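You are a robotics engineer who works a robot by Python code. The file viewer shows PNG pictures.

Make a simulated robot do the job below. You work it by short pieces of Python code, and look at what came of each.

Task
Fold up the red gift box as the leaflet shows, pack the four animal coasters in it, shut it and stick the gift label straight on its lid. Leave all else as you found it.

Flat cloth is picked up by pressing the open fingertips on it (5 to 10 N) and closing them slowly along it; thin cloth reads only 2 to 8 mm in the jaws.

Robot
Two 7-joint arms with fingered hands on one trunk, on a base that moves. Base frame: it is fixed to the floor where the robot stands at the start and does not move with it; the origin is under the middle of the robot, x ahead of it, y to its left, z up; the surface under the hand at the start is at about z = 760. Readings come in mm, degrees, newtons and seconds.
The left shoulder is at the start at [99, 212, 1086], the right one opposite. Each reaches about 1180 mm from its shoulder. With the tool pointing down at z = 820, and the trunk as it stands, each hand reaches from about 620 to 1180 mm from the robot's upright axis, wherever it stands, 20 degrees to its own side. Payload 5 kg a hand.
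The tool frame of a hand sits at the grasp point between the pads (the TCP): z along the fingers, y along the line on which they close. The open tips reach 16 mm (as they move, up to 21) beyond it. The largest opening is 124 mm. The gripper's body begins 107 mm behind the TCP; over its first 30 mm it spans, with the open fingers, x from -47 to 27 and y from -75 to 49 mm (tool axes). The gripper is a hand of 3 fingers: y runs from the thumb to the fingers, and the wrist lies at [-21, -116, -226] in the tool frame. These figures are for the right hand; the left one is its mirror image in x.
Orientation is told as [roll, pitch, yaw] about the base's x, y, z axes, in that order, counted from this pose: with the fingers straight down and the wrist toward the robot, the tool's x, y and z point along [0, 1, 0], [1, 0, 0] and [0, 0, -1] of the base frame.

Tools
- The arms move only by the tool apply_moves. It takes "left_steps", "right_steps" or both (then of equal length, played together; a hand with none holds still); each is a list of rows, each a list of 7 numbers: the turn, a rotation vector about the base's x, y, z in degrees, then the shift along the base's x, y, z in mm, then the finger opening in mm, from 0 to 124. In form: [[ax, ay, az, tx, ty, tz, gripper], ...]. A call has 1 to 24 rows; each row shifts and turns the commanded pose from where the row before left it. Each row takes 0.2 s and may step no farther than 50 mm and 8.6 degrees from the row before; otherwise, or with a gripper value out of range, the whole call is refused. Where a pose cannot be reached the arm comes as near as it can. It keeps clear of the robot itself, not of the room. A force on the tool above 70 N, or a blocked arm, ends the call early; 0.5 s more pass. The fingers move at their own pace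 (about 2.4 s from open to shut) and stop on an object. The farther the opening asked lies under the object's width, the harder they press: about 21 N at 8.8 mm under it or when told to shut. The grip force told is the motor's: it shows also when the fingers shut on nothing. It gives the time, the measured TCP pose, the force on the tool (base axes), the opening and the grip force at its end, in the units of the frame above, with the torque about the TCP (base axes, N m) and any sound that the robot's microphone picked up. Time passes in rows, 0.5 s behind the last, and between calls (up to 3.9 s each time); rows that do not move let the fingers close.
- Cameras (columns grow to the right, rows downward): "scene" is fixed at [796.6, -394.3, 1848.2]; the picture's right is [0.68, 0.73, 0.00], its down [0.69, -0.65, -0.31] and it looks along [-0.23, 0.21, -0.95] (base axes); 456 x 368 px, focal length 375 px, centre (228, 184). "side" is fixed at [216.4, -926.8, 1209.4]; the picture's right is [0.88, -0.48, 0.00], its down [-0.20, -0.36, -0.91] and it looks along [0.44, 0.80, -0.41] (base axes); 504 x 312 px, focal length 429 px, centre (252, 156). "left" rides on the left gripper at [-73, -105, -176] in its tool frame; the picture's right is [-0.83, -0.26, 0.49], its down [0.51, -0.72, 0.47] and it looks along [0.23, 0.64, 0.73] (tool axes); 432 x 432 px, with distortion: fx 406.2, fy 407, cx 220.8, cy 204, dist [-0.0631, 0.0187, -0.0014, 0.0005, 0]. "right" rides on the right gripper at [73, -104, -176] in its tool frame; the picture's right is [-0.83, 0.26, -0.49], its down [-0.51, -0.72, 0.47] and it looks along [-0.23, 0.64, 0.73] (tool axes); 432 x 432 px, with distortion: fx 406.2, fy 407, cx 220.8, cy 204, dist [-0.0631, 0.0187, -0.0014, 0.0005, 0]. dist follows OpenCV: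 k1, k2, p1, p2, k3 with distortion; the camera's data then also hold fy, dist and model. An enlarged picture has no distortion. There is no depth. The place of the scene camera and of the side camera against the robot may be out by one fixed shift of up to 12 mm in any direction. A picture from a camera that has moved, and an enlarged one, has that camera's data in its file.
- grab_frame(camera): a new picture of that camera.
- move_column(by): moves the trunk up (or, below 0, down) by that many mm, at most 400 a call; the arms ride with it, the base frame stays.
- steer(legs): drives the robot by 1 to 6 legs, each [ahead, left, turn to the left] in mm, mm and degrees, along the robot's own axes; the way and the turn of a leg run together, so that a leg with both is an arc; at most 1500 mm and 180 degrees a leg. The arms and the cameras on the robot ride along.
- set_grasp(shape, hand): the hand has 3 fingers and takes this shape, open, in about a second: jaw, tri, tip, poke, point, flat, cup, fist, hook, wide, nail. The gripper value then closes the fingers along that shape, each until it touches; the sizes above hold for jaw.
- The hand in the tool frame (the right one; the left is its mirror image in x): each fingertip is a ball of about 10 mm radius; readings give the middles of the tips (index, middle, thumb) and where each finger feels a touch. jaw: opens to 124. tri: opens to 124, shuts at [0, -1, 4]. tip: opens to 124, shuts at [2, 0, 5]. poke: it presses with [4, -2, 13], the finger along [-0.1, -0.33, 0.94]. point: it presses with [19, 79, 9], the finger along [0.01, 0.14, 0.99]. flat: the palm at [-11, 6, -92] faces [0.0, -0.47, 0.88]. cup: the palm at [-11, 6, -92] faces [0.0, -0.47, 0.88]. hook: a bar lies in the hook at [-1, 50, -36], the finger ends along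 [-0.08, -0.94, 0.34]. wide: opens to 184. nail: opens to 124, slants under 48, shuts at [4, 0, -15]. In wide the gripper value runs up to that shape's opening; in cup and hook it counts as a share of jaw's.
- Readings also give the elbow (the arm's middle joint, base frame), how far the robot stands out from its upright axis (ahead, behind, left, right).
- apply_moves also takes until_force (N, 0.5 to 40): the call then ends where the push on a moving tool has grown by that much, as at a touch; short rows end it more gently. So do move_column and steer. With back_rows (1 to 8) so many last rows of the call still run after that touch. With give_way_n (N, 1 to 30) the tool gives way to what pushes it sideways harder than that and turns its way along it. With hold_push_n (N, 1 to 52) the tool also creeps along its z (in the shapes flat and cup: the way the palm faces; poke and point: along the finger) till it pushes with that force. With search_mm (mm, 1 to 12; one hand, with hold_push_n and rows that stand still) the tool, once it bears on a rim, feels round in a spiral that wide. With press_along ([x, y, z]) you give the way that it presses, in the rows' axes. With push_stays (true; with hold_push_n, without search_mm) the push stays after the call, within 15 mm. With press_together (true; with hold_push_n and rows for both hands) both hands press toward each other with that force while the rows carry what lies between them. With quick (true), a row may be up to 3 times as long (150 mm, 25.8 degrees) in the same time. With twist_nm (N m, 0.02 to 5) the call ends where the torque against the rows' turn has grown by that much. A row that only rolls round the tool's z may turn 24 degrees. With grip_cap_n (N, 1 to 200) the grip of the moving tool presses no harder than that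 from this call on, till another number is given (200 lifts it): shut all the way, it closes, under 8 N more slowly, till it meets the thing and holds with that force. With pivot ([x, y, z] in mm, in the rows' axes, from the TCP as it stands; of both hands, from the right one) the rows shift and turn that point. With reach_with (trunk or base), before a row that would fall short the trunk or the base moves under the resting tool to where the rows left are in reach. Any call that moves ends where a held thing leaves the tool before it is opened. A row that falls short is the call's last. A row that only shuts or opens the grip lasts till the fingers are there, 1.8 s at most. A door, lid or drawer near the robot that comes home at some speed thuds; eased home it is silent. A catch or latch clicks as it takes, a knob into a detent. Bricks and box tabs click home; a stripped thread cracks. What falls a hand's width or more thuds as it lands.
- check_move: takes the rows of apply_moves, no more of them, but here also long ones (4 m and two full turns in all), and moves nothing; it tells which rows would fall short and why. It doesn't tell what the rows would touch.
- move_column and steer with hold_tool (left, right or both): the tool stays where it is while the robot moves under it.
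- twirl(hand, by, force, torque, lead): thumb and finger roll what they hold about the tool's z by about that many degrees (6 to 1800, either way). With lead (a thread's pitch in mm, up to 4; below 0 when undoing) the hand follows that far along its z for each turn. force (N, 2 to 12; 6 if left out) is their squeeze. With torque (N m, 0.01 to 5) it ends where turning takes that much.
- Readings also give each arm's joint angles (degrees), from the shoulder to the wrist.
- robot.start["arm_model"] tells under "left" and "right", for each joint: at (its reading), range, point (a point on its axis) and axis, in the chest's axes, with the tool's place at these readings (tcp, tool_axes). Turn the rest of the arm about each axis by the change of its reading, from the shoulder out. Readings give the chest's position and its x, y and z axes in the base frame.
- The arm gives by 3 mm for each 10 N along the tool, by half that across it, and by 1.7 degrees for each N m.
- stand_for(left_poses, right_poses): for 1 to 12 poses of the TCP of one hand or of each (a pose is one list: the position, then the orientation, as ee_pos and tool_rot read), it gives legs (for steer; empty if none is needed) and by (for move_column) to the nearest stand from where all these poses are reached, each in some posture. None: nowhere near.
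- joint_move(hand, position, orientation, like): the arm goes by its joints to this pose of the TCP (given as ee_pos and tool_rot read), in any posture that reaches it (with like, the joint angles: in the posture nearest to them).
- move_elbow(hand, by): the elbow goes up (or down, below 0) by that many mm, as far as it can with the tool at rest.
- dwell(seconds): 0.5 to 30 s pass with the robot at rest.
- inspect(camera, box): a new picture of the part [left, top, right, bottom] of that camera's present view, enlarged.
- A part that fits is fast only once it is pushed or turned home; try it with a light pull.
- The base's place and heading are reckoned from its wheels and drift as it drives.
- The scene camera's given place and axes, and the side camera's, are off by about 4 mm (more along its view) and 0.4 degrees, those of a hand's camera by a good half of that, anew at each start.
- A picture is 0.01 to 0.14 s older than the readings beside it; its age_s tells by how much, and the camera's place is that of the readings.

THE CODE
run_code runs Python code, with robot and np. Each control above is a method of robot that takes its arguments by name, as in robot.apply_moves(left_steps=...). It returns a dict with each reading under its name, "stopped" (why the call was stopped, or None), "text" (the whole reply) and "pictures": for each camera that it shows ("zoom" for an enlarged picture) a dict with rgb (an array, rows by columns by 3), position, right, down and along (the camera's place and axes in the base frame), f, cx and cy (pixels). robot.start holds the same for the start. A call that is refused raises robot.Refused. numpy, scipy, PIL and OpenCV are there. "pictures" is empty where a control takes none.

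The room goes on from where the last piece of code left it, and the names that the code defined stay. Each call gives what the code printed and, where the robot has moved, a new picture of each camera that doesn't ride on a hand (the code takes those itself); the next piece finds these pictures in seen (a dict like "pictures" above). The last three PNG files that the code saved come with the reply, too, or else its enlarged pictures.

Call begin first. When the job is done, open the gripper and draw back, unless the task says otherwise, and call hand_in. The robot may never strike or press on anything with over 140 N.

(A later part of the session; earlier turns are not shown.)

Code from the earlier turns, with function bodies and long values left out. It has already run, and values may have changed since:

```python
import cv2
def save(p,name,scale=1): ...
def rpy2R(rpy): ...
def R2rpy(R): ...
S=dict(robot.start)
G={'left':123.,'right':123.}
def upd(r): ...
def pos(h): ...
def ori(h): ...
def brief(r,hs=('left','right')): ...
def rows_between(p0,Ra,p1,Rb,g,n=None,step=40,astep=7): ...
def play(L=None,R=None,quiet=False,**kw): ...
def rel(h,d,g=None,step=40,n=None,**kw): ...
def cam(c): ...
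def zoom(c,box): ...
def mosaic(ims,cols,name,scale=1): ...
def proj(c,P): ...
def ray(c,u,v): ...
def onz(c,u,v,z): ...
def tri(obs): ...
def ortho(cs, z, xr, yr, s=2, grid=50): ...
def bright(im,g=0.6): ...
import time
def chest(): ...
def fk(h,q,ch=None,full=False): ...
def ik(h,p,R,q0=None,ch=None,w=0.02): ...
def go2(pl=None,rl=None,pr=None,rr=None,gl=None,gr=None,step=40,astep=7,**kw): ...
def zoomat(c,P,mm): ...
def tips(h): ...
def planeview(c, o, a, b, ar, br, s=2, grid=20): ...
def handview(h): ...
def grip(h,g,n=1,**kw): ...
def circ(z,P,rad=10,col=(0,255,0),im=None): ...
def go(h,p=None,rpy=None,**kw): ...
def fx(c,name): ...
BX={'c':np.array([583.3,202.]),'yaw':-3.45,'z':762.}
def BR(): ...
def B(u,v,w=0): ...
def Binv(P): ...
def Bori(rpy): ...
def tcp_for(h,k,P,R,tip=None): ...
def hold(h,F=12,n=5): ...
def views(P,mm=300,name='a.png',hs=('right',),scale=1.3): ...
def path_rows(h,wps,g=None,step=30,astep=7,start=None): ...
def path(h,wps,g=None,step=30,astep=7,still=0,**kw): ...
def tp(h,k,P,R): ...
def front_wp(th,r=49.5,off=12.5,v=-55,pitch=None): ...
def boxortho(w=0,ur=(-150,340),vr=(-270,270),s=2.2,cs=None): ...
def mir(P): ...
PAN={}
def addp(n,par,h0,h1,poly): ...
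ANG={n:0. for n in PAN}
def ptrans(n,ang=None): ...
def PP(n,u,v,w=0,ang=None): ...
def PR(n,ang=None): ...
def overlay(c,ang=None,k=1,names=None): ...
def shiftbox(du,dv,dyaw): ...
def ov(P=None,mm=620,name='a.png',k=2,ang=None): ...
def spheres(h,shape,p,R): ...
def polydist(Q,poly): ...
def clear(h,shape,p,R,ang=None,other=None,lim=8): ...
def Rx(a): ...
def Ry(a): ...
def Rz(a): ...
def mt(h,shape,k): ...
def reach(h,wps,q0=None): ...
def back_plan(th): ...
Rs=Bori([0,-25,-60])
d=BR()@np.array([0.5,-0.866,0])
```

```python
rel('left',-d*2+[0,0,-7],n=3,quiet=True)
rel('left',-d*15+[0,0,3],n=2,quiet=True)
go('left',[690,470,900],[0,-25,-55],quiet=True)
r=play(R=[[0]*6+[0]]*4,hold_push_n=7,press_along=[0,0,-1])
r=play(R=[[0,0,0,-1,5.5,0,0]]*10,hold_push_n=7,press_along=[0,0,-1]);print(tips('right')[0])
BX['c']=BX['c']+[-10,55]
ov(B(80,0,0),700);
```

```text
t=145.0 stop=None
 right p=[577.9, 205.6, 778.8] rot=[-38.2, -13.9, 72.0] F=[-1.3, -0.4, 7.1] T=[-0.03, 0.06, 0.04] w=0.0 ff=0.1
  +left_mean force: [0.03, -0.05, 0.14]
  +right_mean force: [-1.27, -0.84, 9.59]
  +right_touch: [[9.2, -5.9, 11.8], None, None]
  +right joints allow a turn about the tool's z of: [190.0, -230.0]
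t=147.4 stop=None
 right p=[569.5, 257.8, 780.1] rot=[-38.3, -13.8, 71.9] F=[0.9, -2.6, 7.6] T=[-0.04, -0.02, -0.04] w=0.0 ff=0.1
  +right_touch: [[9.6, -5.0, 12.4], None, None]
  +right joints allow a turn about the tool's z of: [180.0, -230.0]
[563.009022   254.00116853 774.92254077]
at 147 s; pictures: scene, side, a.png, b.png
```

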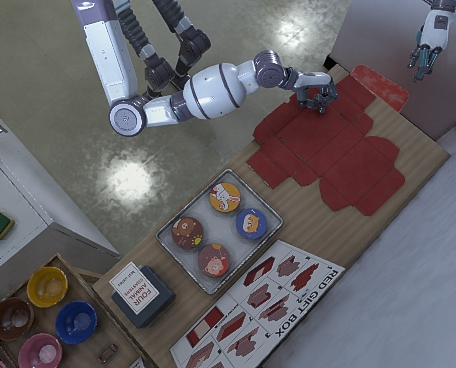

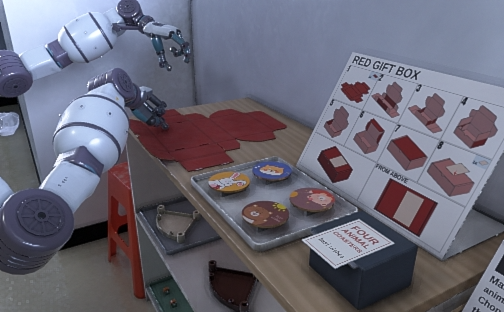

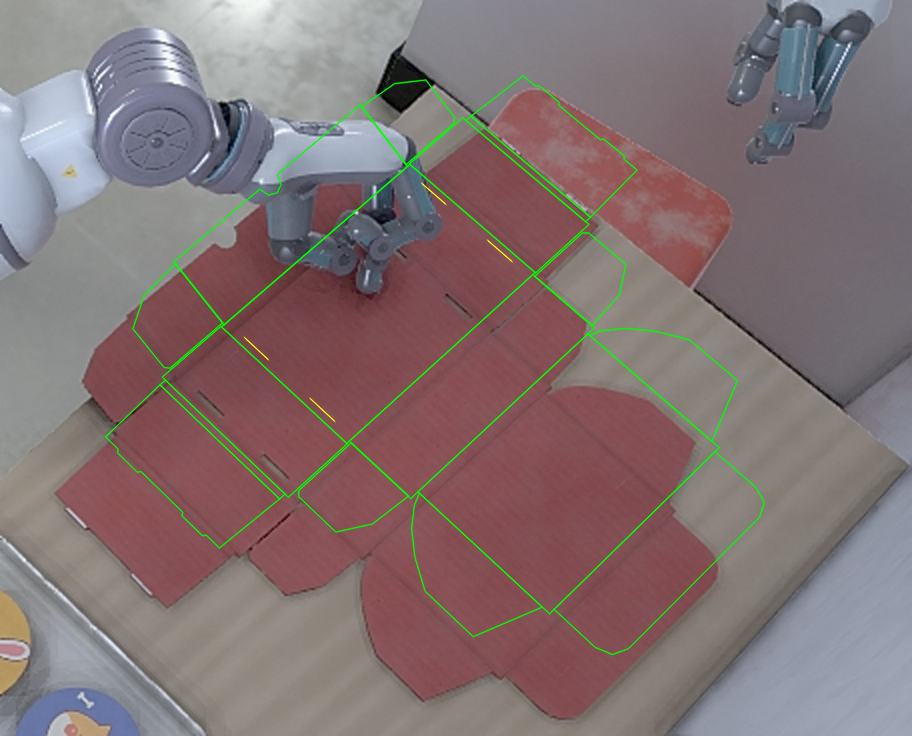

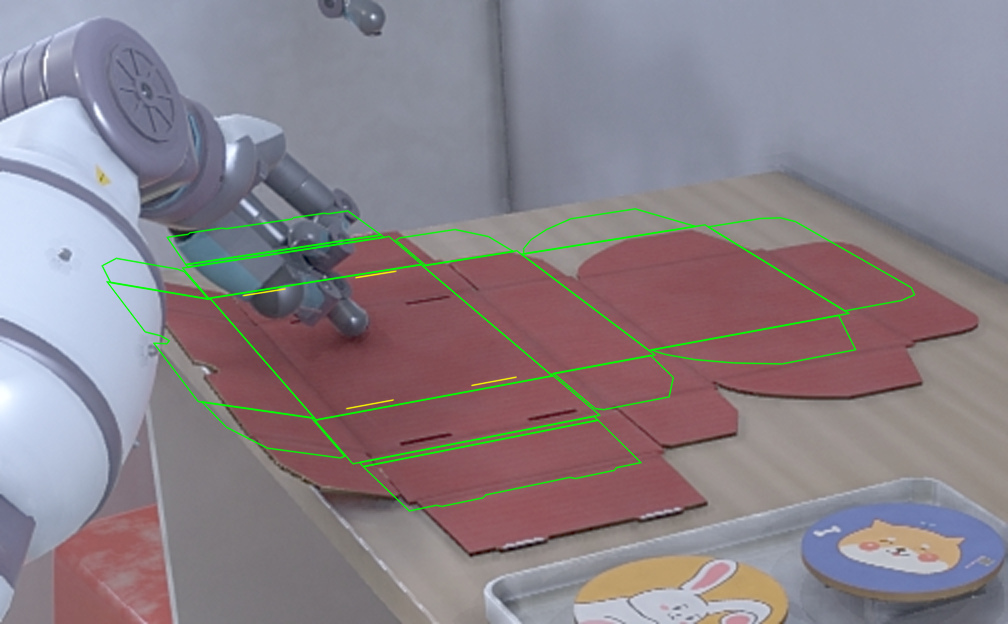

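```python
from scipy.optimize import minimize
def redmask(c):
    im=cv2.GaussianBlur(c['rgb'].astype(np.float32),(0,0),0.7);r,g,b=im[...,0],im[...,1],im[...,2]
    return ((r>1.55*g)&(r>1.3*b)&(r>18)&(b>0.8*g)).astype(np.float32)
def allpolys(ang):
    Rb=BR();o=np.r_[BX['c'],BX['z']];out=[]
    for n,p in PAN.items():
        R,t=ptrans(n,ang);out.append((o+((p['poly']+[0,0,-1.3])@R.T+t)@Rb.T,Rb@R[:,2]))
    return out
def sil(c,polys,k=2):
    h,w=c['rgb'].shape[:2];im=np.zeros((h*k,w*k),np.uint8)
    for P,n in polys:
        for d in (-1.2,1.2):
            Q=P+n*d
            if ((Q-c['position'])@c['along']).min()<20: continue
            cv2.fillPoly(im,[((proj(c,Q)*k-.5)*16).astype(np.int32)],255,cv2.LINE_8,4)
    return cv2.resize(im,(w,h),interpolation=cv2.INTER_AREA).astype(np.float32)/255
def fit(cs,keys=(),pose=True,steps=(8,4,2,1,0.5),wn=0.6):
    Ms=[redmask(c) for c in cs]
    def setx(x):
        BX['c']=np.array(x[:2]);BX['yaw']=float(x[2])
        for k,v in zip(keys,x[3:]): ANG[k]=float(v)
    def cost(x):
        setx(x);pl=allpolys(ANG);t=0
        for c,M in zip(cs,Ms):
            s=sil(c,pl);t+=(M*(1-s)).sum()+wn*((1-M)*s).sum()
        return t
    x=np.r_[BX['c'],BX['yaw'],[ANG[k] for k in keys]];sc_=np.r_[1,1,0.4,[1.5]*len(keys)];best=cost(x)
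    for st in steps:
        for it in range(8):
            imp=False
            for i in range(0 if pose else 3,len(x)):
                for sg in (1,-1):
                    y=x.copy();y[i]+=sg*st*sc_[i];c_=cost(y)
                    if c_<best: best=c_;x=y;imp=True;break
            if not imp: break
    setx(x);print('fit',BX['c'].round(1),round(BX['yaw'],2),{k:round(ANG[k],1) for k in keys},round(best))
def shots(P=None,mm=620):
    P=B(40,0,40) if P is None else P
    return zoomat('scene',P,mm),zoomat('side',P,mm*0.85)
def show(cs,name='a.png',k=1.6):
    mosaic([overlay(c,None,k) for c in cs],2,name)
BX['c']=np.array([587.,199.])
rel('right',[0,0,70],step=20,quiet=True)
go('right',[400,150,900],[0,-40,10],quiet=True)
cs=shots(B(80,0,0),700);t0=time.time();fit(cs,['front']);print(time.time()-t0);show(cs)
```

```text
fit [586.5 193.5] -1.2 {'front': 24.0} 9830
0.36095499992370605
at 151 s; pictures: scene, side, a.png
```

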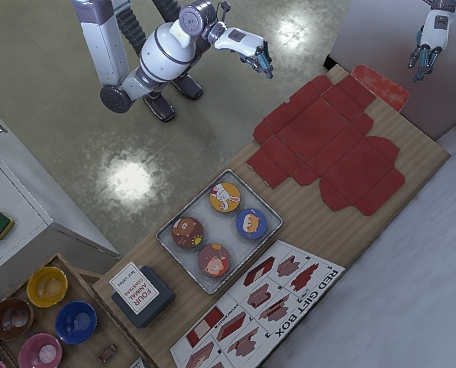

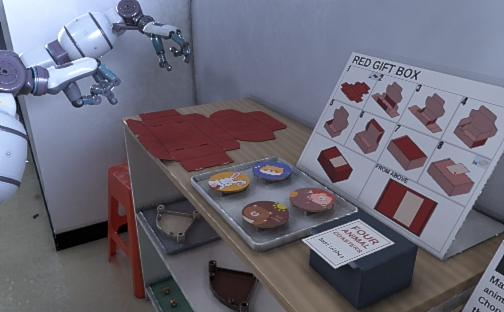

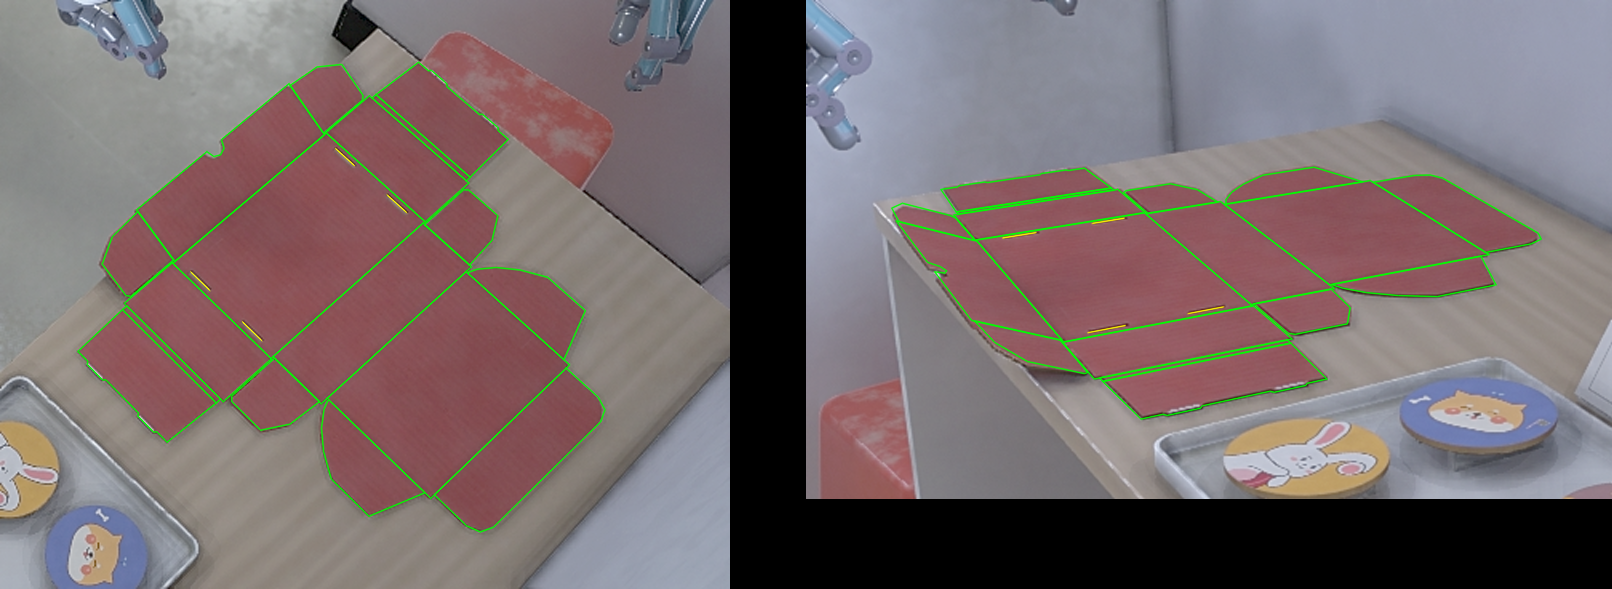

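```python
ANG['front']=21
upd(robot.set_grasp(shape='jaw',hand='right'));G['right']=34;grip('right',34,3,quiet=True);print(S['right_fingertips'])
Rp=Bori([0,-66,0]);Pp=PP('front',-117,30,-1.3)
print(clear('right','jaw40',Pp,Rp,lim=20))
print(reach('right',[(Pp-Rp[:,2]*50,Rp),(Pp,Rp),(Pp+[0,0,100],Bori([0,-75,0]))]))
go('right',Pp-Rp[:,2]*70+[0,0,15],R=Rp)
go('right',Pp-Rp[:,2]*35,R=Rp)
print(S['right_joint angles'],S['right_elbow'])
views(Pp,220,hs=('left','right'))
```

```text
[[9.1, 27.4, 5.1], [-14.9, 27.4, 5.0], [-0.2, -28.5, 2.5]]
th2/table:3 md2/front:17 ix2/front:18 th2/front:19
(['e0 m24 el[-53, -147, 659]', 'e0 m30 el[-20, -149, 667]', 'e0 m25 el[13, -150, 678]'], array([ 52.12678039,  17.04648374, -52.173338  , 118.48186516,
       -75.40177736, -57.4720984 ,  75.12170036]))
t=156.2 stop=None
 right p=[410.0, 226.6, 823.8] rot=[-0.1, -65.8, -1.2] F=[0.6, -0.3, 0.0] T=[0.02, 0.0, 0.0] w=35.0 ff=0.0
  +right joints allow a turn about the tool's z of: [30.0, -310.0]
t=157.1 stop=None
 right p=[441.0, 225.9, 794.2] rot=[-0.2, -65.8, -1.1] F=[0.0, 0.3, 0.4] T=[0.01, -0.02, -0.01] w=35.0 ff=0.1
  +right joints allow a turn about the tool's z of: [40.0, -300.0]
[38.9, 11.5, -45.1, 118.2, -75.9, -49.6, 71.3] [-89.8, -109.6, 646.1]
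at 157 s; pictures: scene, side, a.png
```

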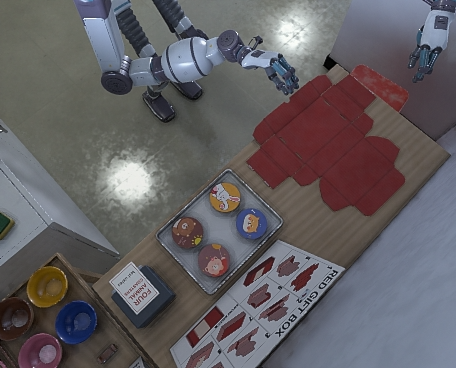

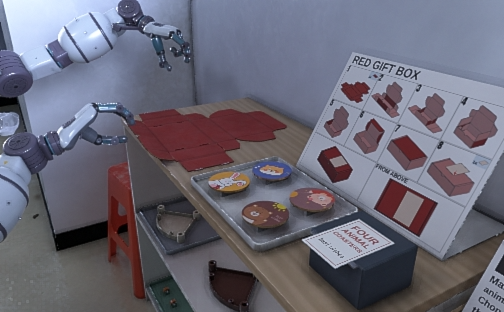

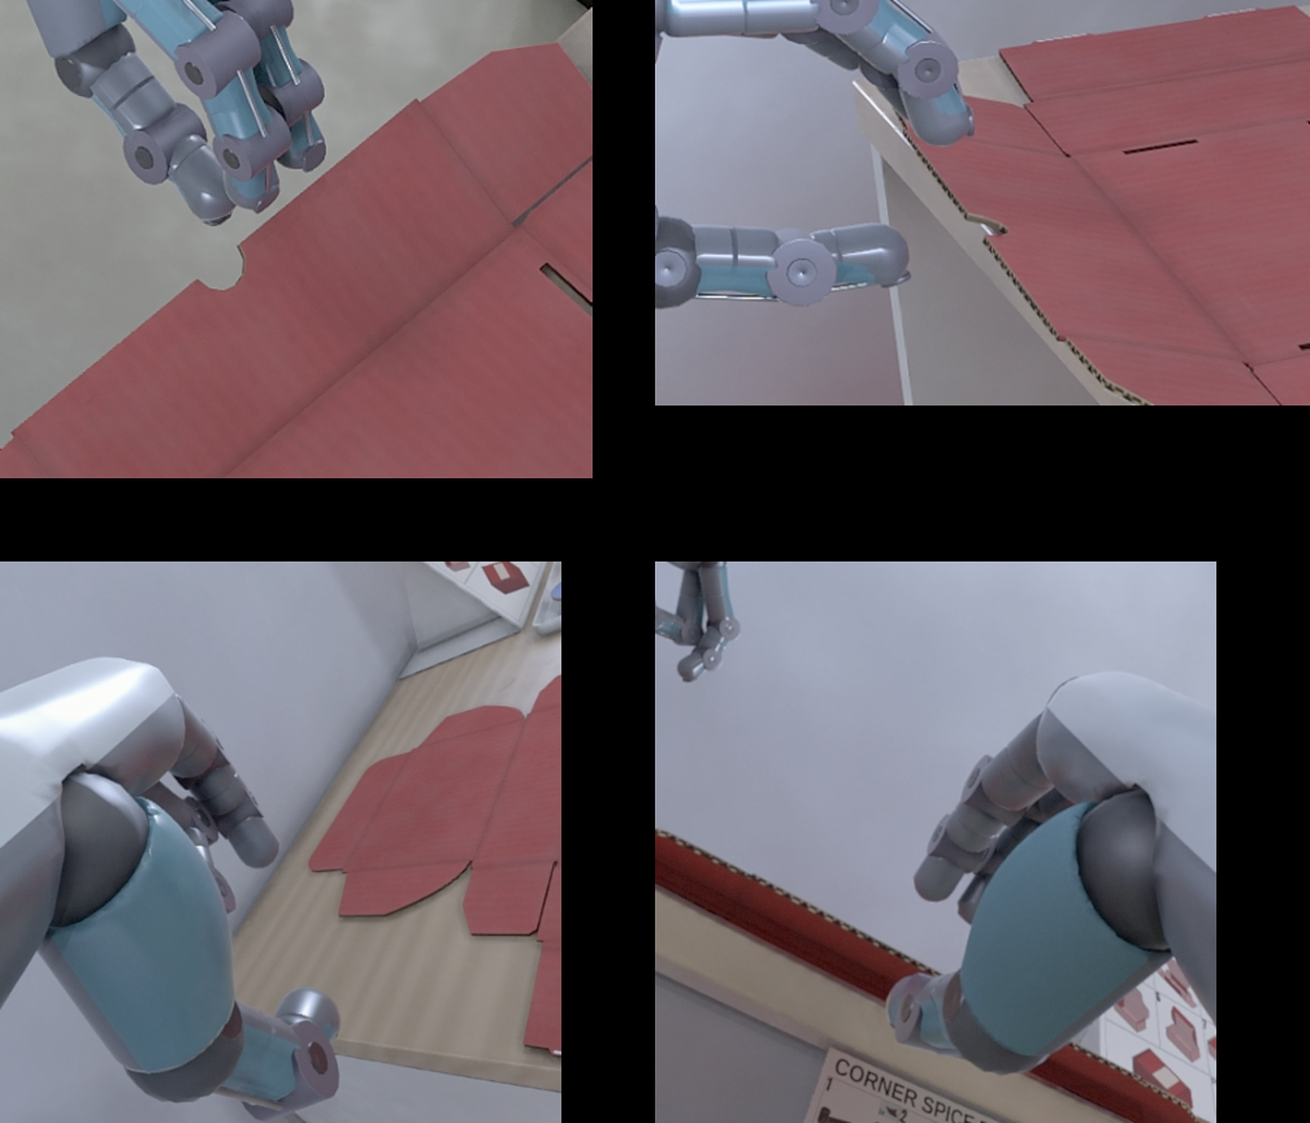

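```python
go('right',Pp+[0,0,5],R=Rp,g=28,step=10,until_force=5)
r=play(R=[[0,0,0,0,0,-2,12],[0,0,0,0,0,-1,0]]+[[0]*6+[0]]*4)
print(S['right_fingertips'])
r=play(R=[[0,-1.5,0,0.5,0,7,0]]*8+[[0]*6+[0]]*3)
views(B(80,0,30),600,hs=('left','right'))
```

```text
t=158.8 stop=None
 right p=[474.2, 227.7, 783.9] rot=[0.1, -66.7, -1.1] F=[-0.7, 0.0, 0.1] T=[-0.01, 0.01, -0.01] w=27.8 ff=0.1
  +right_touch: [None, None, [3.2, -25.0, 15.1]]
  +right joints allow a turn about the tool's z of: [150.0, -300.0]
t=160.4 stop=None
 right p=[470.8, 228.9, 781.3] rot=[0.0, -66.1, -0.9] F=[-8.2, -0.4, -2.3] T=[-0.04, 0.23, 0.05] w=0.0 ff=3.1
  +left_mean force: [0.08, -0.3, 0.03]
  +right_mean force: [-5.91, 0.01, -1.78]
  +right_touch: [[7.7, -1.9, 6.6], None, [2.6, -21.0, 17.0]]
  +right joints allow a turn about the tool's z of: [150.0, -300.0]
[[8.3, 7.1, 4.8], [-15.5, 7.6, 5.0], [-0.8, -17.0, 5.1]]
t=162.7 stop=None
 right p=[477.6, 225.9, 837.2] rot=[1.0, -78.3, -1.9] F=[-0.6, 0.0, -0.4] T=[0.0, 0.1, -0.01] w=0.0 ff=20.8
  +left_mean force: [-0.28, -0.07, 0.02]
  +right_mean force: [0.22, -0.03, -0.27]
  +right_touch: [[6.7, -2.2, 3.1], [-16.4, -2.3, 2.2], [-0.4, -6.8, 5.1]]
  +right joints allow a turn about the tool's z of: [150.0, -290.0]
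at 163 s; pictures: scene, side, a.png
```

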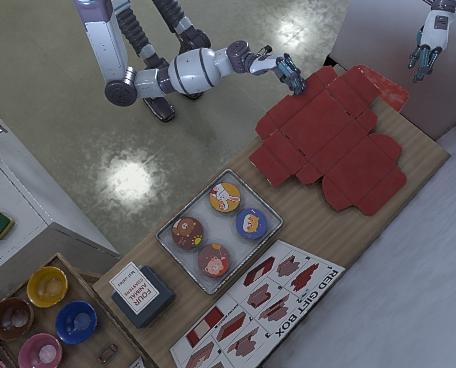

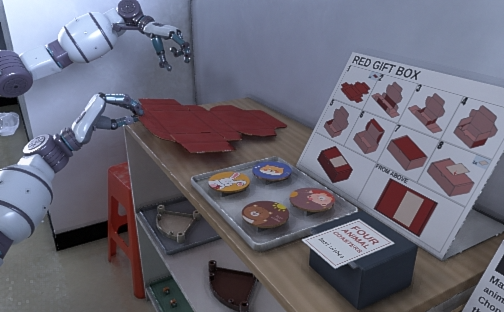

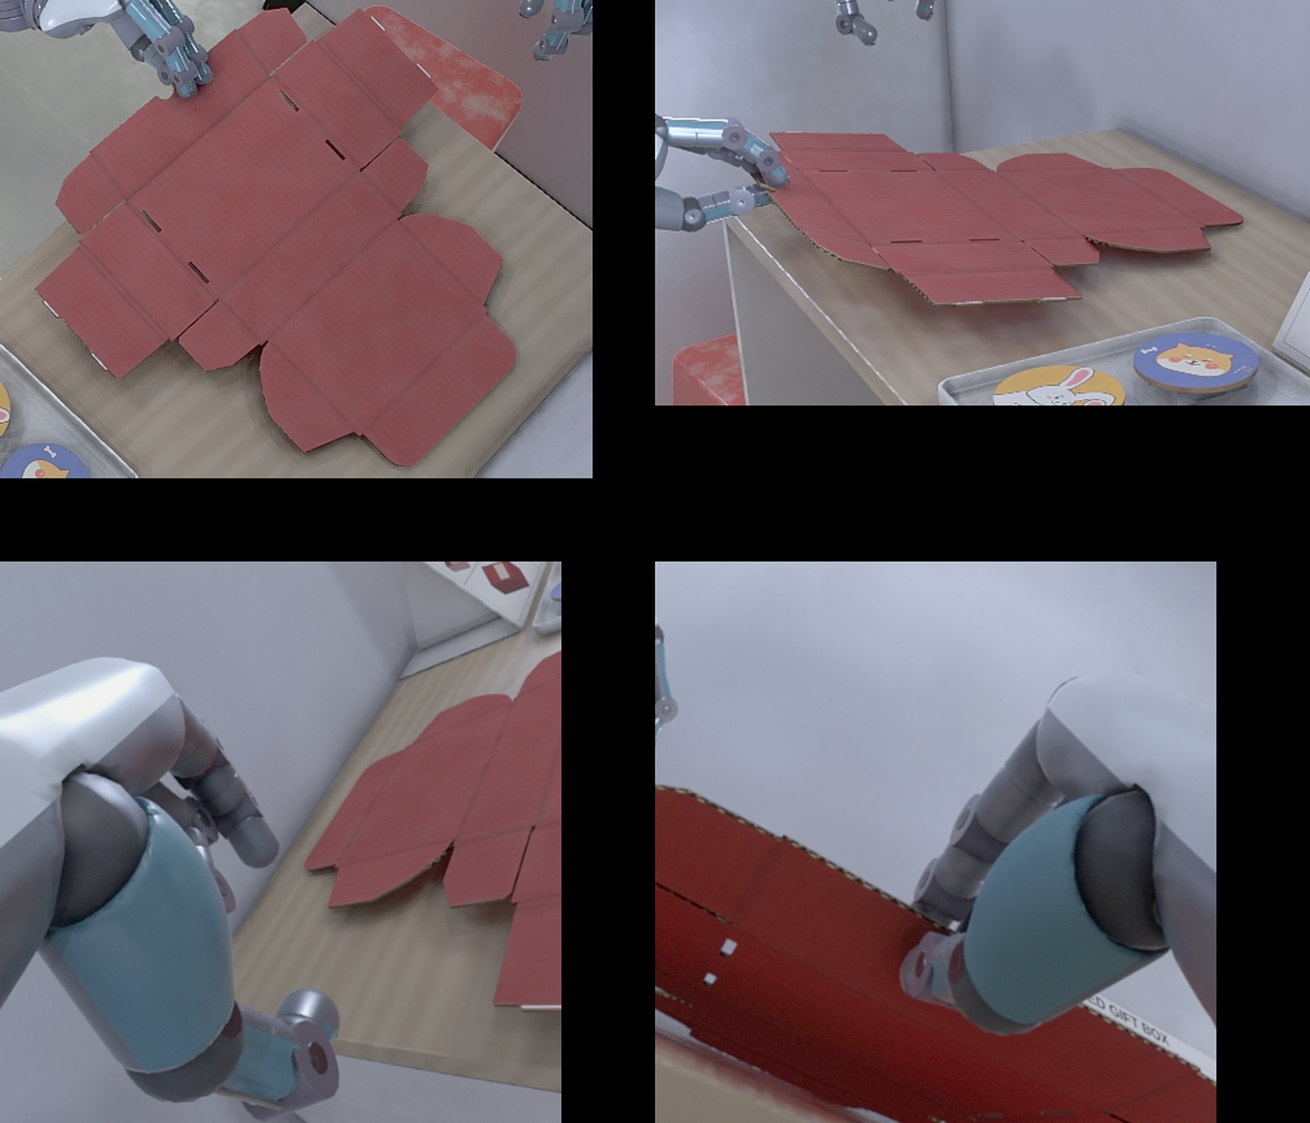

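```python
BX['pitch']=0.;BX['roll']=0.
def BR(): return Rz(BX['yaw'])@Ry(BX['pitch'])@Rx(BX['roll'])
def fit(cs,keys=(),pose=True,steps=(8,4,2,1,0.5),wn=0.6):
    Ms=[redmask(c) for c in cs]
    def setx(x):
        BX['c']=np.array(x[:2]);BX['yaw']=float(x[2])
        for k,v in zip(keys,x[3:]): (ANG if k in ANG else BX)[k]=float(v)
    def cost(x):
        setx(x);pl=allpolys(ANG);t=0
        for c,M in zip(cs,Ms):
            s=sil(c,pl);t+=(M*(1-s)).sum()+wn*((1-M)*s).sum()
        return t
    x=np.r_[BX['c'],BX['yaw'],[(ANG if k in ANG else BX)[k] for k in keys]]
    sc_=np.r_[1,1,0.4,[1.5 if k in ANG else (1 if k=='z' else 0.4) for k in keys]];best=cost(x);rng=np.random.default_rng(0)
    free=np.ones(len(x));
    if not pose: free[:3]=0
    for st in steps:
        for it in range(8):
            imp=False
            dirs=[np.eye(len(x))[i] for i in np.where(free)[0]]
            for j in range(len(dirs)):
                dd=rng.normal(size=len(x))*free*(rng.random(len(x))<0.5)
                if np.any(dd): dirs.append(dd/np.abs(dd).max())
            for dd in dirs:
                for sg in (1,-1):
                    y=x+sg*st*sc_*dd;c_=cost(y)
                    if c_<best: best=c_;x=y;imp=True;break
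            if not imp: break
    setx(x);print('fit',BX['c'].round(1),round(BX['yaw'],2),{k:round((ANG if k in ANG else BX)[k],1) for k in keys},round(best))
r=play(R=[[0,-1.0,0,1,0,6,0]]*6+[[0]*6+[0]]*3)
cs=shots(B(80,0,50),700)
BX['z']=820;BX['pitch']=10;ANG['front']=10
fit(cs,['z','pitch','roll','front','back','lid']);fit(cs,['z','pitch','roll','front','back','lid']);show(cs)
print(PP('wingL',175,144),PP('wingL',210,151),PP('tuck',315,0))
```

```text
t=164.6 stop=None
 right p=[484.2, 228.3, 875.3] rot=[3.9, -84.4, -4.7] F=[-0.3, -0.5, -0.2] T=[-0.02, 0.06, 0.0] w=0.0 ff=21.2
  +left_mean force: [-0.33, -0.3, -0.04]
  +right_mean force: [0.19, -0.22, -0.65]
  +right_touch: [[8.0, -1.0, 1.6], [-14.5, -2.3, 3.0], [-1.2, -6.1, 5.9]]
  +right joints allow a turn about the tool's z of: [150.0, -280.0]
fit [599.7 194. ] -0.7 {'z': 838.0, 'pitch': 15.0, 'roll': 2.5, 'front': 7.0, 'back': 2.9, 'lid': -0.0} 7493
fit [599.7 194. ] -0.7 {'z': 838.0, 'pitch': 15.0, 'roll': 2.5, 'front': 7.0, 'back': 2.9, 'lid': -0.0} 7493
[773.31178059 335.50753998 804.21844195] [807.69943226 342.00285597 797.19702594] [906.80485593 189.69256521 768.8123412 ]
at 165 s; pictures: scene, side, a.png
```

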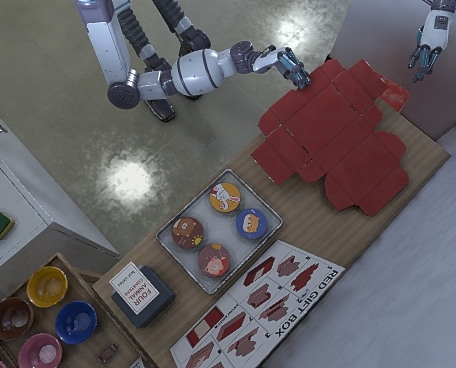

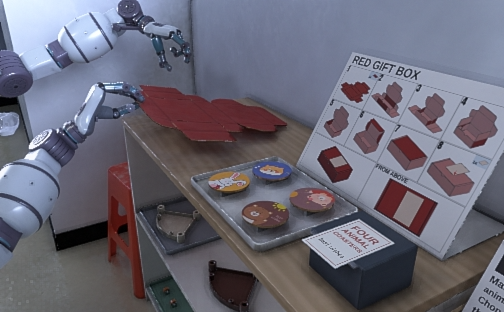

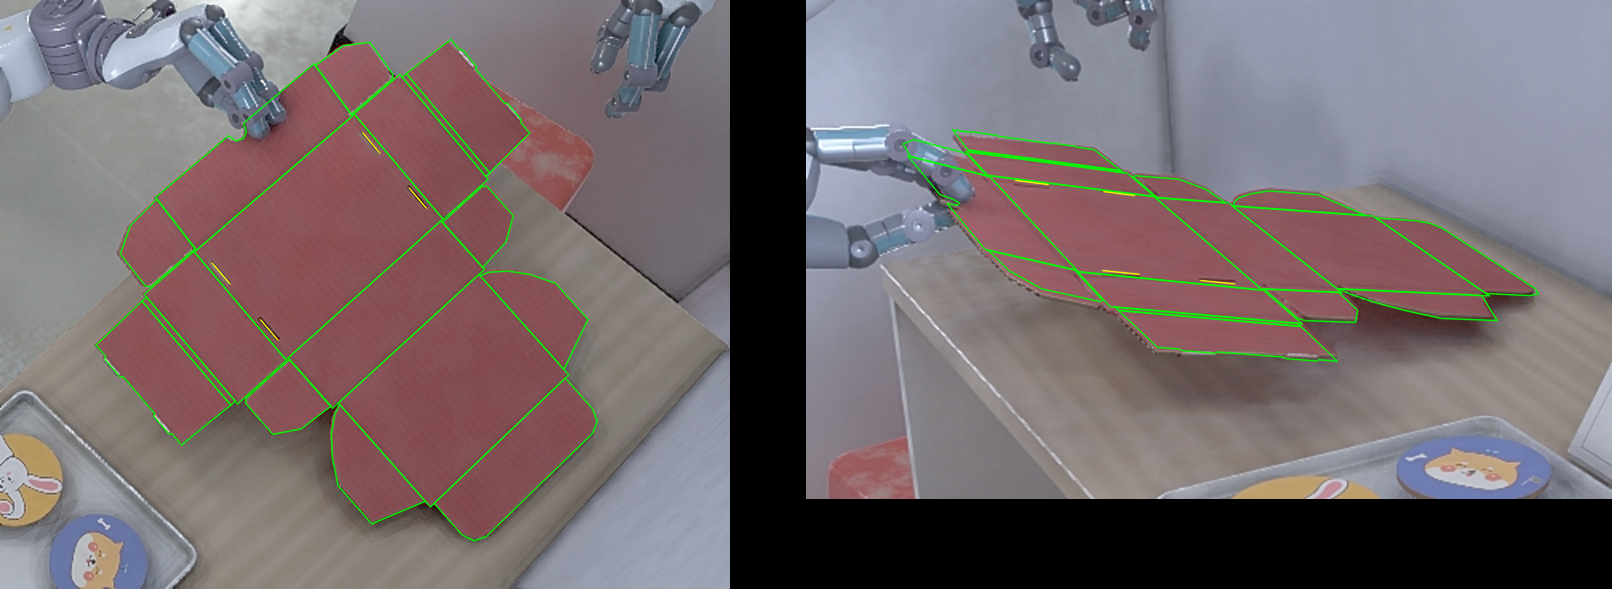

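```python
Rs=Rz(BX['yaw'])@rpy2R([0,-40,-62]);dirn=Rz(BX['yaw']-62)@np.array([1,0,0])
Pin=PP('wingL',185,132);Pin[2]=781
w_in=tp('left',2,Pin,Rs);w_out=tp('left',2,Pin-dirn*45,Rs);w_up=tp('left',2,Pin-dirn*50+[0,0,70],Rs)
for w in (w_up,w_out,w_in): print(clear('left','nail60',*w,lim=15))
print(reach('left',[w_up,w_out,w_in]))
path('left',[w_up,w_out],step=30)
path('left',[w_in],step=12)
print(tips('left').round(1),S['left_joint angles'])
views(Pin,220,hs=('left','right'))
```

```text
th1/table:9 th2/table:9
th1/wingL:2 th2/wingL:8 th1/table:9 th2/table:9 cam/inL:11 th0/wingL:13
(['e0 m42 el[252, 536, 902]', 'e0 m39 el[250, 516, 886]', 'e0 m34 el[270, 485, 907]'], array([ 94.0322039 ,  12.96056514, -16.47368902,  36.01000009,
        94.74627919, -65.76534087, -79.92139949]))
t=167.6 stop=None
 left p=[779.4, 333.4, 805.5] rot=[0.3, -39.9, -62.8] F=[-0.9, -0.1, 0.4] T=[0.0, 0.01, -0.04] w=60.3 ff=0.0
  +right_touch: [[8.0, -1.2, 2.0], [-15.0, -1.9, 2.3], [-1.3, -5.7, 6.2]]
  +left joints allow a turn about the tool's z of: [20.0, -200.0]
t=169.0 stop=None
 left p=[800.6, 291.4, 801.7] rot=[0.1, -39.9, -62.8] F=[0.8, 1.0, 0.1] T=[0.0, 0.01, -0.02] w=60.3 ff=0.0
  +right_touch: [[8.2, -0.6, 1.7], [-16.0, -1.3, 2.0], [-0.9, -5.7, 6.2]]
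  +left joints allow a turn about the tool's z of: [10.0, -180.0]
[[812.3 265.7 830.5]
 [794.  332.  842.2]
 [782.8 323.2 780.2]] [93.9, 12.3, -14.4, 36.0, 92.8, -66.4, -79.9]
at 169 s; pictures: scene, side, a.png
```

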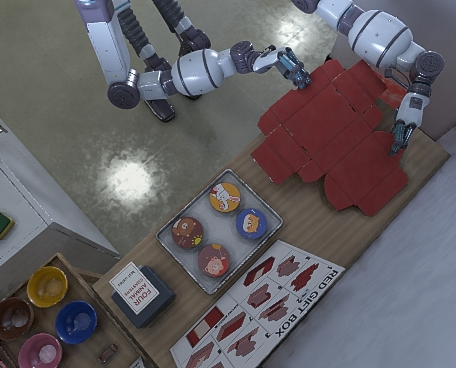

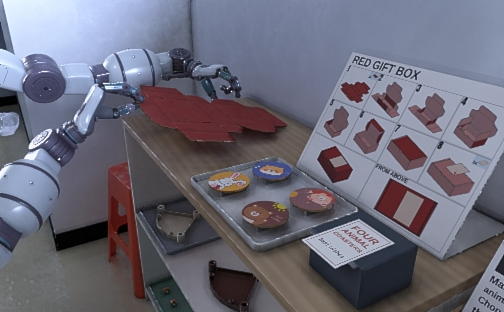

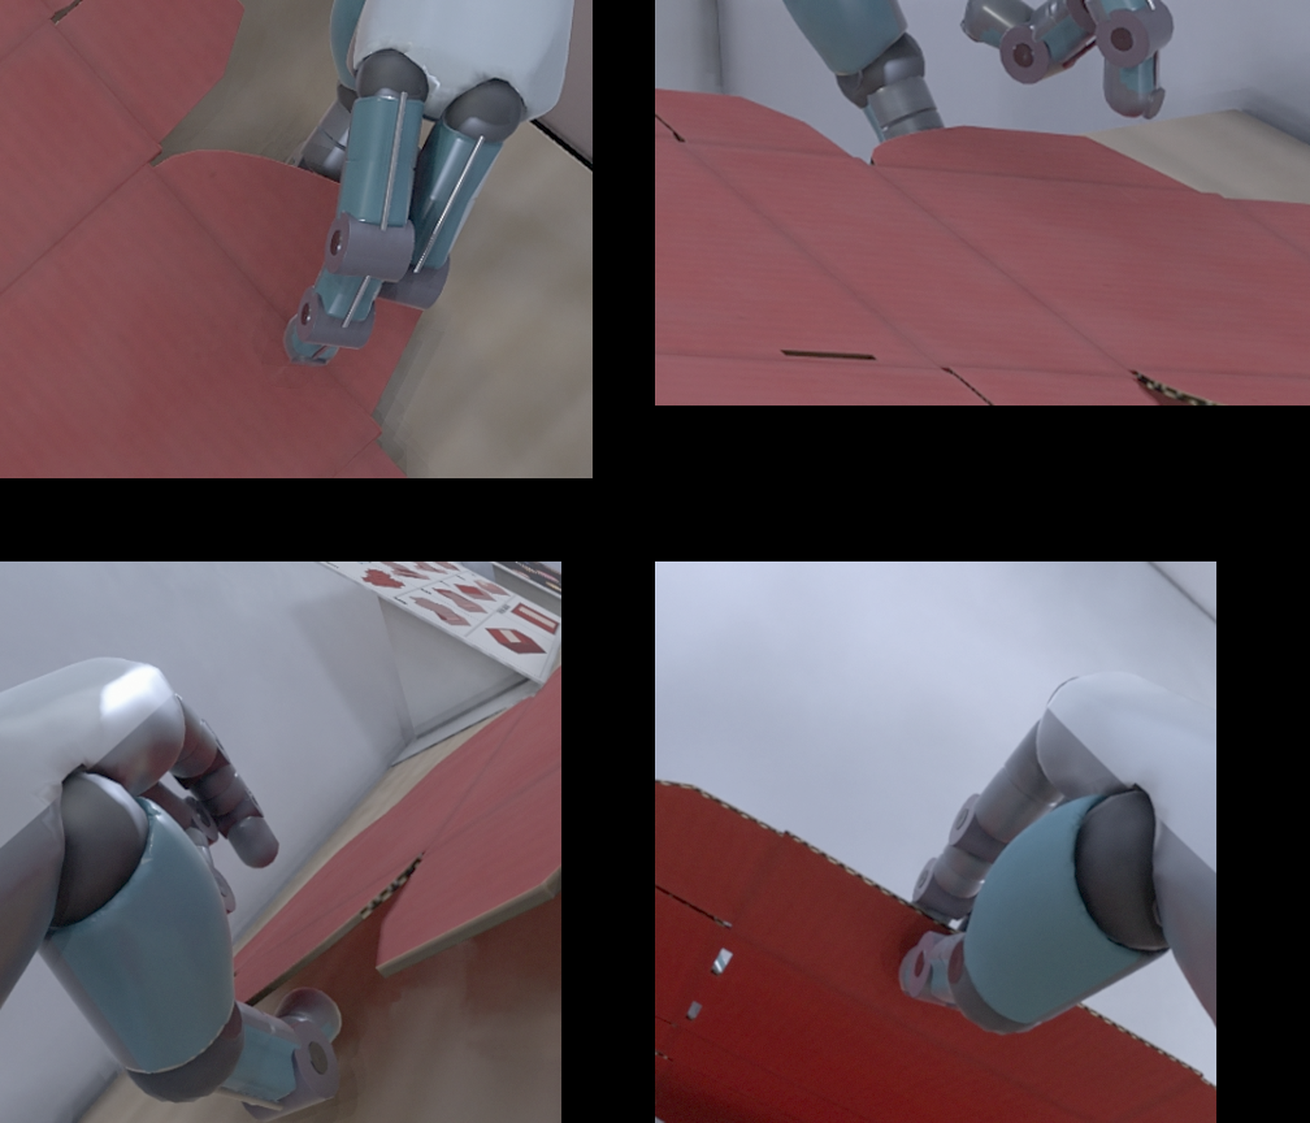

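```python
n=14
Rr=Rz(-1)@rpy2R([0,-72,0])
r=play(L=rows_between(pos('left'),ori('left'),pos('left')+[-13,0,-4],ori('left'),60,n),R=rows_between(pos('right'),ori('right'),[467,228,787],Rr,0,n)+[[0]*6+[0]]*2)
r=play(R=[[0]*6+[14]]*2+[[0,0,0,-2,0,0,26]]*2)
r=play(R=[[0,0,0,-12,0,2,30]]*4)
BX.update(z=770,pitch=-4,roll=3,c=np.array([585.,194]));ANG.update(front=20,back=0,lid=0)
cs=shots(B(80,0,20),700)
fit(cs,['z','pitch','roll','front','back','wingL']);show(cs);print(Binv(tips('left')[2]))
save(bright(cam('left')),'b.png',1.5)
```

```text
t=172.5 stop=None
 left p=[785.1, 289.1, 796.6] rot=[0.2, -40.1, -62.9] F=[-0.6, 0.0, -0.7] T=[-0.03, -0.01, 0.01] w=60.0 ff=0.1
 right p=[468.5, 228.5, 787.6] rot=[-0.3, -71.8, -0.8] F=[1.1, -0.2, 0.4] T=[0.04, -0.02, 0.03] w=0.0 ff=21.4
  +left_mean force: [-0.33, -0.19, -0.19]
  +left_touch: [None, None, [-0.2, -38.0, -18.5]]
  +right_mean force: [-0.18, 0.21, -0.08]
  +right_touch: [[8.1, -3.2, 5.0], [-15.7, -3.7, 4.1], [-0.6, -6.7, 4.1]]
  +left joints allow a turn about the tool's z of: [20.0, -190.0]
  +right joints allow a turn about the tool's z of: [150.0, -290.0]
t=174.8 stop=None
 right p=[463.0, 227.7, 785.7] rot=[-0.4, -71.8, -0.7] F=[0.1, 0.0, 0.7] T=[-0.01, -0.01, -0.02] w=22.4 ff=0.0
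  +left_touch: [None, None, [-0.8, -39.3, -18.5]]
  +right joints allow a turn about the tool's z of: [150.0, -290.0]
t=176.1 stop=None
 right p=[414.4, 225.9, 794.4] rot=[-0.5, -71.8, -0.6] F=[-0.6, -0.5, 0.3] T=[-0.02, 0.03, 0.01] w=27.3 ff=0.0
  +left_touch: [None, None, [-0.9, -38.4, -19.3]]
  +right joints allow a turn about the tool's z of: [50.0, -290.0]
fit [583.7 190.8] -2.3 {'z': 773.2, 'pitch': -3.1, 'roll': 2.0, 'front': 20.0, 'back': 0.1, 'wingL': 2.4} 8224
[179.19359925 136.76788844 -12.67582596]
at 176 s; pictures: scene, side, a.png, b.png
```

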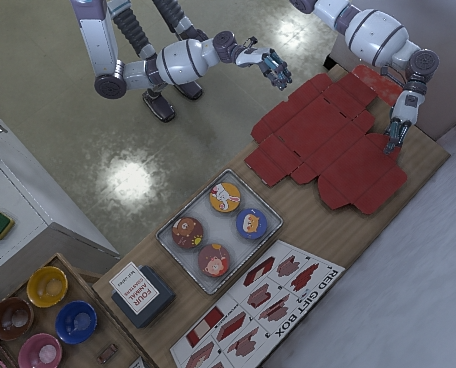

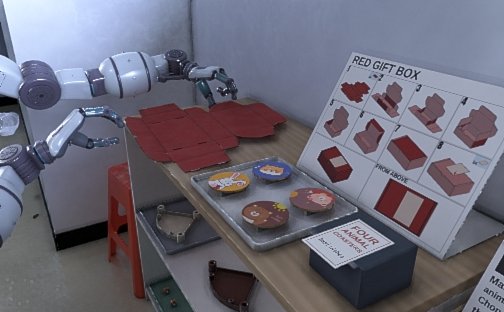

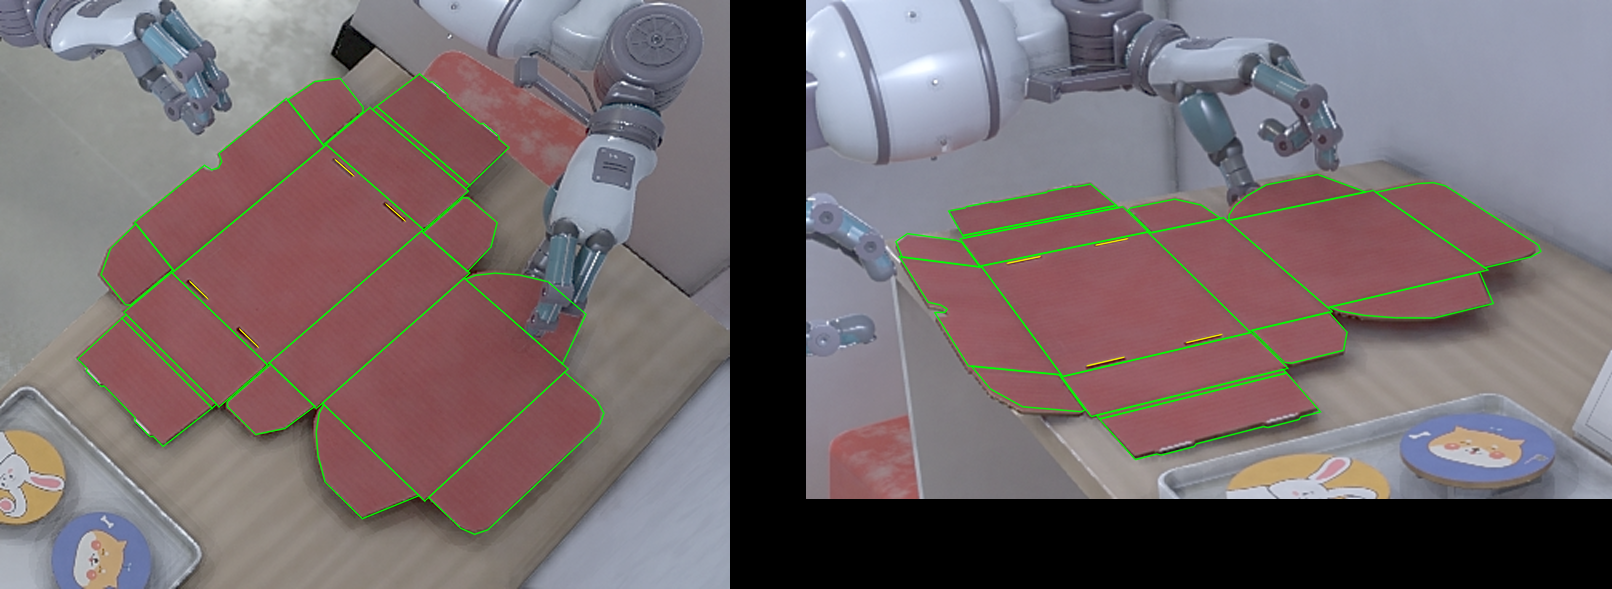

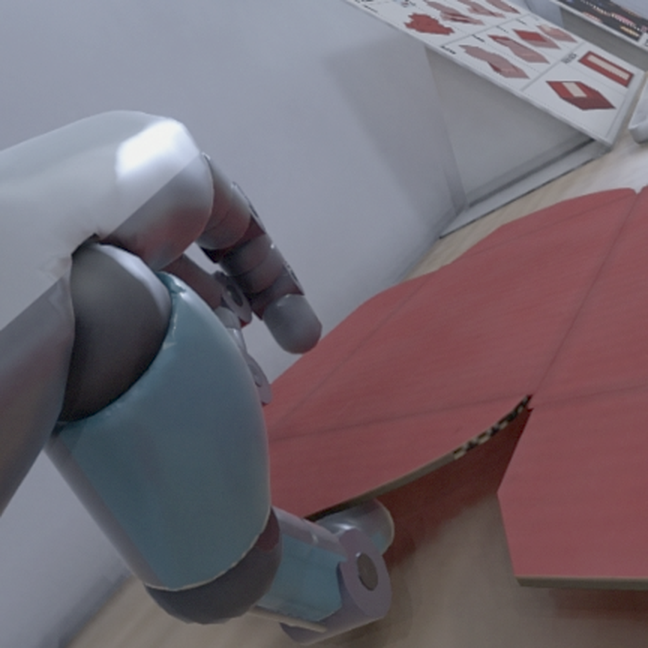

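```python
BX.update(z=763,pitch=0,roll=0);ANG.update(front=20,back=8,lid=3,wingL=5)
def back_plan(th,vv=136):
    a=dict(ANG);e=min(1,th/25);a['back']=th;a['lid']=12*e;a['wingL']=15*e
    al=th+a['lid']
    R=BR()@Ry(-max(0,al-12)*0.62)@rpy2R([0,-40-8*min(1,al/70),-62-33*min(1,max(0,al-12)/100)])
    P=PP('wingL',184,vv,-12.5,a)
    return a,(tcp_for('left',2,P,R,mt('left','nail60',2)),R)
Rh=BR()@Ry(-40)@rpy2R([0,0,68])
for vh in (10,25,40):
    ph=tcp_for('right',0,B(-8,vh,10),Rh,mt('right','poke',0))
    for th in (105,125):
        a,w=back_plan(th);print(vh,th,'L:',clear('left','nail60',*w,a,('right','poke',ph,Rh),lim=18),'| R:',clear('right','poke',ph,Rh,a))
go('right',[400,200,880],[0,-45,10],quiet=True)
upd(robot.set_grasp(shape='poke',hand='right'));G['right']=0
go('right',tcp_for('right',0,B(-30,15,110),Rh),R=Rh)
go('right',tcp_for('right',0,B(-8,15,36),Rh),R=Rh)
r=rel('right',[0,0,-32],n=12,until_force=5);print(Binv(tips('right')[0]))
r=hold('right',25,8);print(Binv(tips('right')[0]),S['right_fingertips'])
cs=shots(B(80,0,20),700);fit(cs,['back','lid','wingL']);show(cs);print(Binv(tips('left')[2]),back_plan(8)[1][0],pos('left'))
```

```text
10 105 L: th2/wingL:0 md2/wingL:1 md1/wingL:2 th1/wingL:6 | R: ix2/base:1 ix2/table:4
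10 125 L: md2/wingL:-5 md1/wingL:-5 th2/wingL:0 th1/wingL:6 ix2/hand:11 ix1/hand:14 md1/lid:15 md0/wingL:17 md0/lid:17 | R: palm/lid:-3 md0/lid:0 ix2/base:1 ix2/table:4 wrist/tuck:4
25 105 L: th2/wingL:0 md2/wingL:1 md1/wingL:2 th1/wingL:6 ix1/hand:17 ix2/hand:17 | R: ix2/base:1 ix2/table:4
25 125 L: md2/wingL:-5 md1/wingL:-5 ix2/hand:-3 th2/wingL:0 ix1/hand:3 th1/wingL:6 md1/lid:15 md0/wingL:17 md0/lid:17 | R: palm/lid:-3 md0/lid:0 ix2/base:1 ix2/table:4 wrist/tuck:4
40 105 L: th2/wingL:0 md2/wingL:1 md1/wingL:2 th1/wingL:6 ix2/hand:8 ix1/hand:8 | R: ix2/base:1 ix2/table:4
40 125 L: ix2/hand:-13 md2/wingL:-5 md1/wingL:-5 ix1/hand:-5 th2/wingL:0 th1/wingL:6 md0/hand:12 md1/hand:13 md1/lid:15 md0/wingL:17 md0/lid:17 | R: palm/lid:-3 md0/lid:0 ix2/base:1 ix2/table:4 wrist/tuck:4
t=181.4 stop=None
 right p=[549.9, 201.7, 878.5] rot=[-37.7, -14.0, 70.3] F=[0.6, -0.1, 0.2] T=[-0.01, -0.02, 0.01] w=0.0 ff=0.0
  +left_touch: [None, None, [-1.0, -39.4, -19.0]]
  +right joints allow a turn about the tool's z of: [170.0, -230.0]
t=182.5 stop=None
 right p=[576.3, 202.5, 801.1] rot=[-38.0, -14.1, 70.8] F=[-0.5, -0.4, 0.5] T=[0.0, 0.01, 0.0] w=0.0 ff=0.2
  +left_touch: [None, None, [-0.9, -36.7, -18.1]]
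  +right joints allow a turn about the tool's z of: [180.0, -230.0]
t=185.4 stop=stopped in row 12 (right hand): the force on the tool changed by as much as was asked; the commanded pose now lies on the row's line, as far along as the tool got
 right p=[574.8, 203.3, 779.1] rot=[-38.0, -14.2, 70.7] F=[1.3, 0.2, 3.6] T=[0.04, -0.04, -0.02] w=0.0 ff=0.2
  +left_touch: [None, None, [-2.0, -37.9, -16.6]]
  +right_touch: [[7.6, 6.4, 14.7], None, None]
  +right joints allow a turn about the tool's z of: [190.0, -230.0]
  +stopped in row 12 (right hand): the force on the tool changed by as much as was asked; the commanded pose now lies on the row's line, as far along as the tool got
[-9.84684867 15.48022164 10.8852734 ]
t=187.2 stop=None
 right p=[574.9, 201.7, 776.6] rot=[-38.6, -14.9, 70.8] F=[-0.4, -2.0, 24.9] T=[0.18, -0.15, 0.03] w=0.0 ff=0.0
  +left_mean force: [0.95, 0.2, -1.43]
  +left_touch: [None, None, [-3.1, -36.6, -15.8]]
  +right_mean force: [0.42, -1.57, 19.64]
  +right_still pressing with: 25
  +right_touch: [[8.0, 6.0, 13.6], None, None]
  +right joints allow a turn about the tool's z of: [190.0, -230.0]
[-9.13357121 13.67678489  8.02509519] [[4.5, 1.5, 4.3], [-13.2, -5.2, -55.9], [8.4, -3.8, -50.2]]
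fit [581.7 189.8] -2.3 {'back': 8.0, 'lid': 3.0, 'wingL': 10.2} 13861
[178.81712642 138.74707763  14.21885482] [786.84070067 288.25938987 796.50563314] [783.8 291.  798.9]
at 187 s; pictures: scene, side, a.png
```

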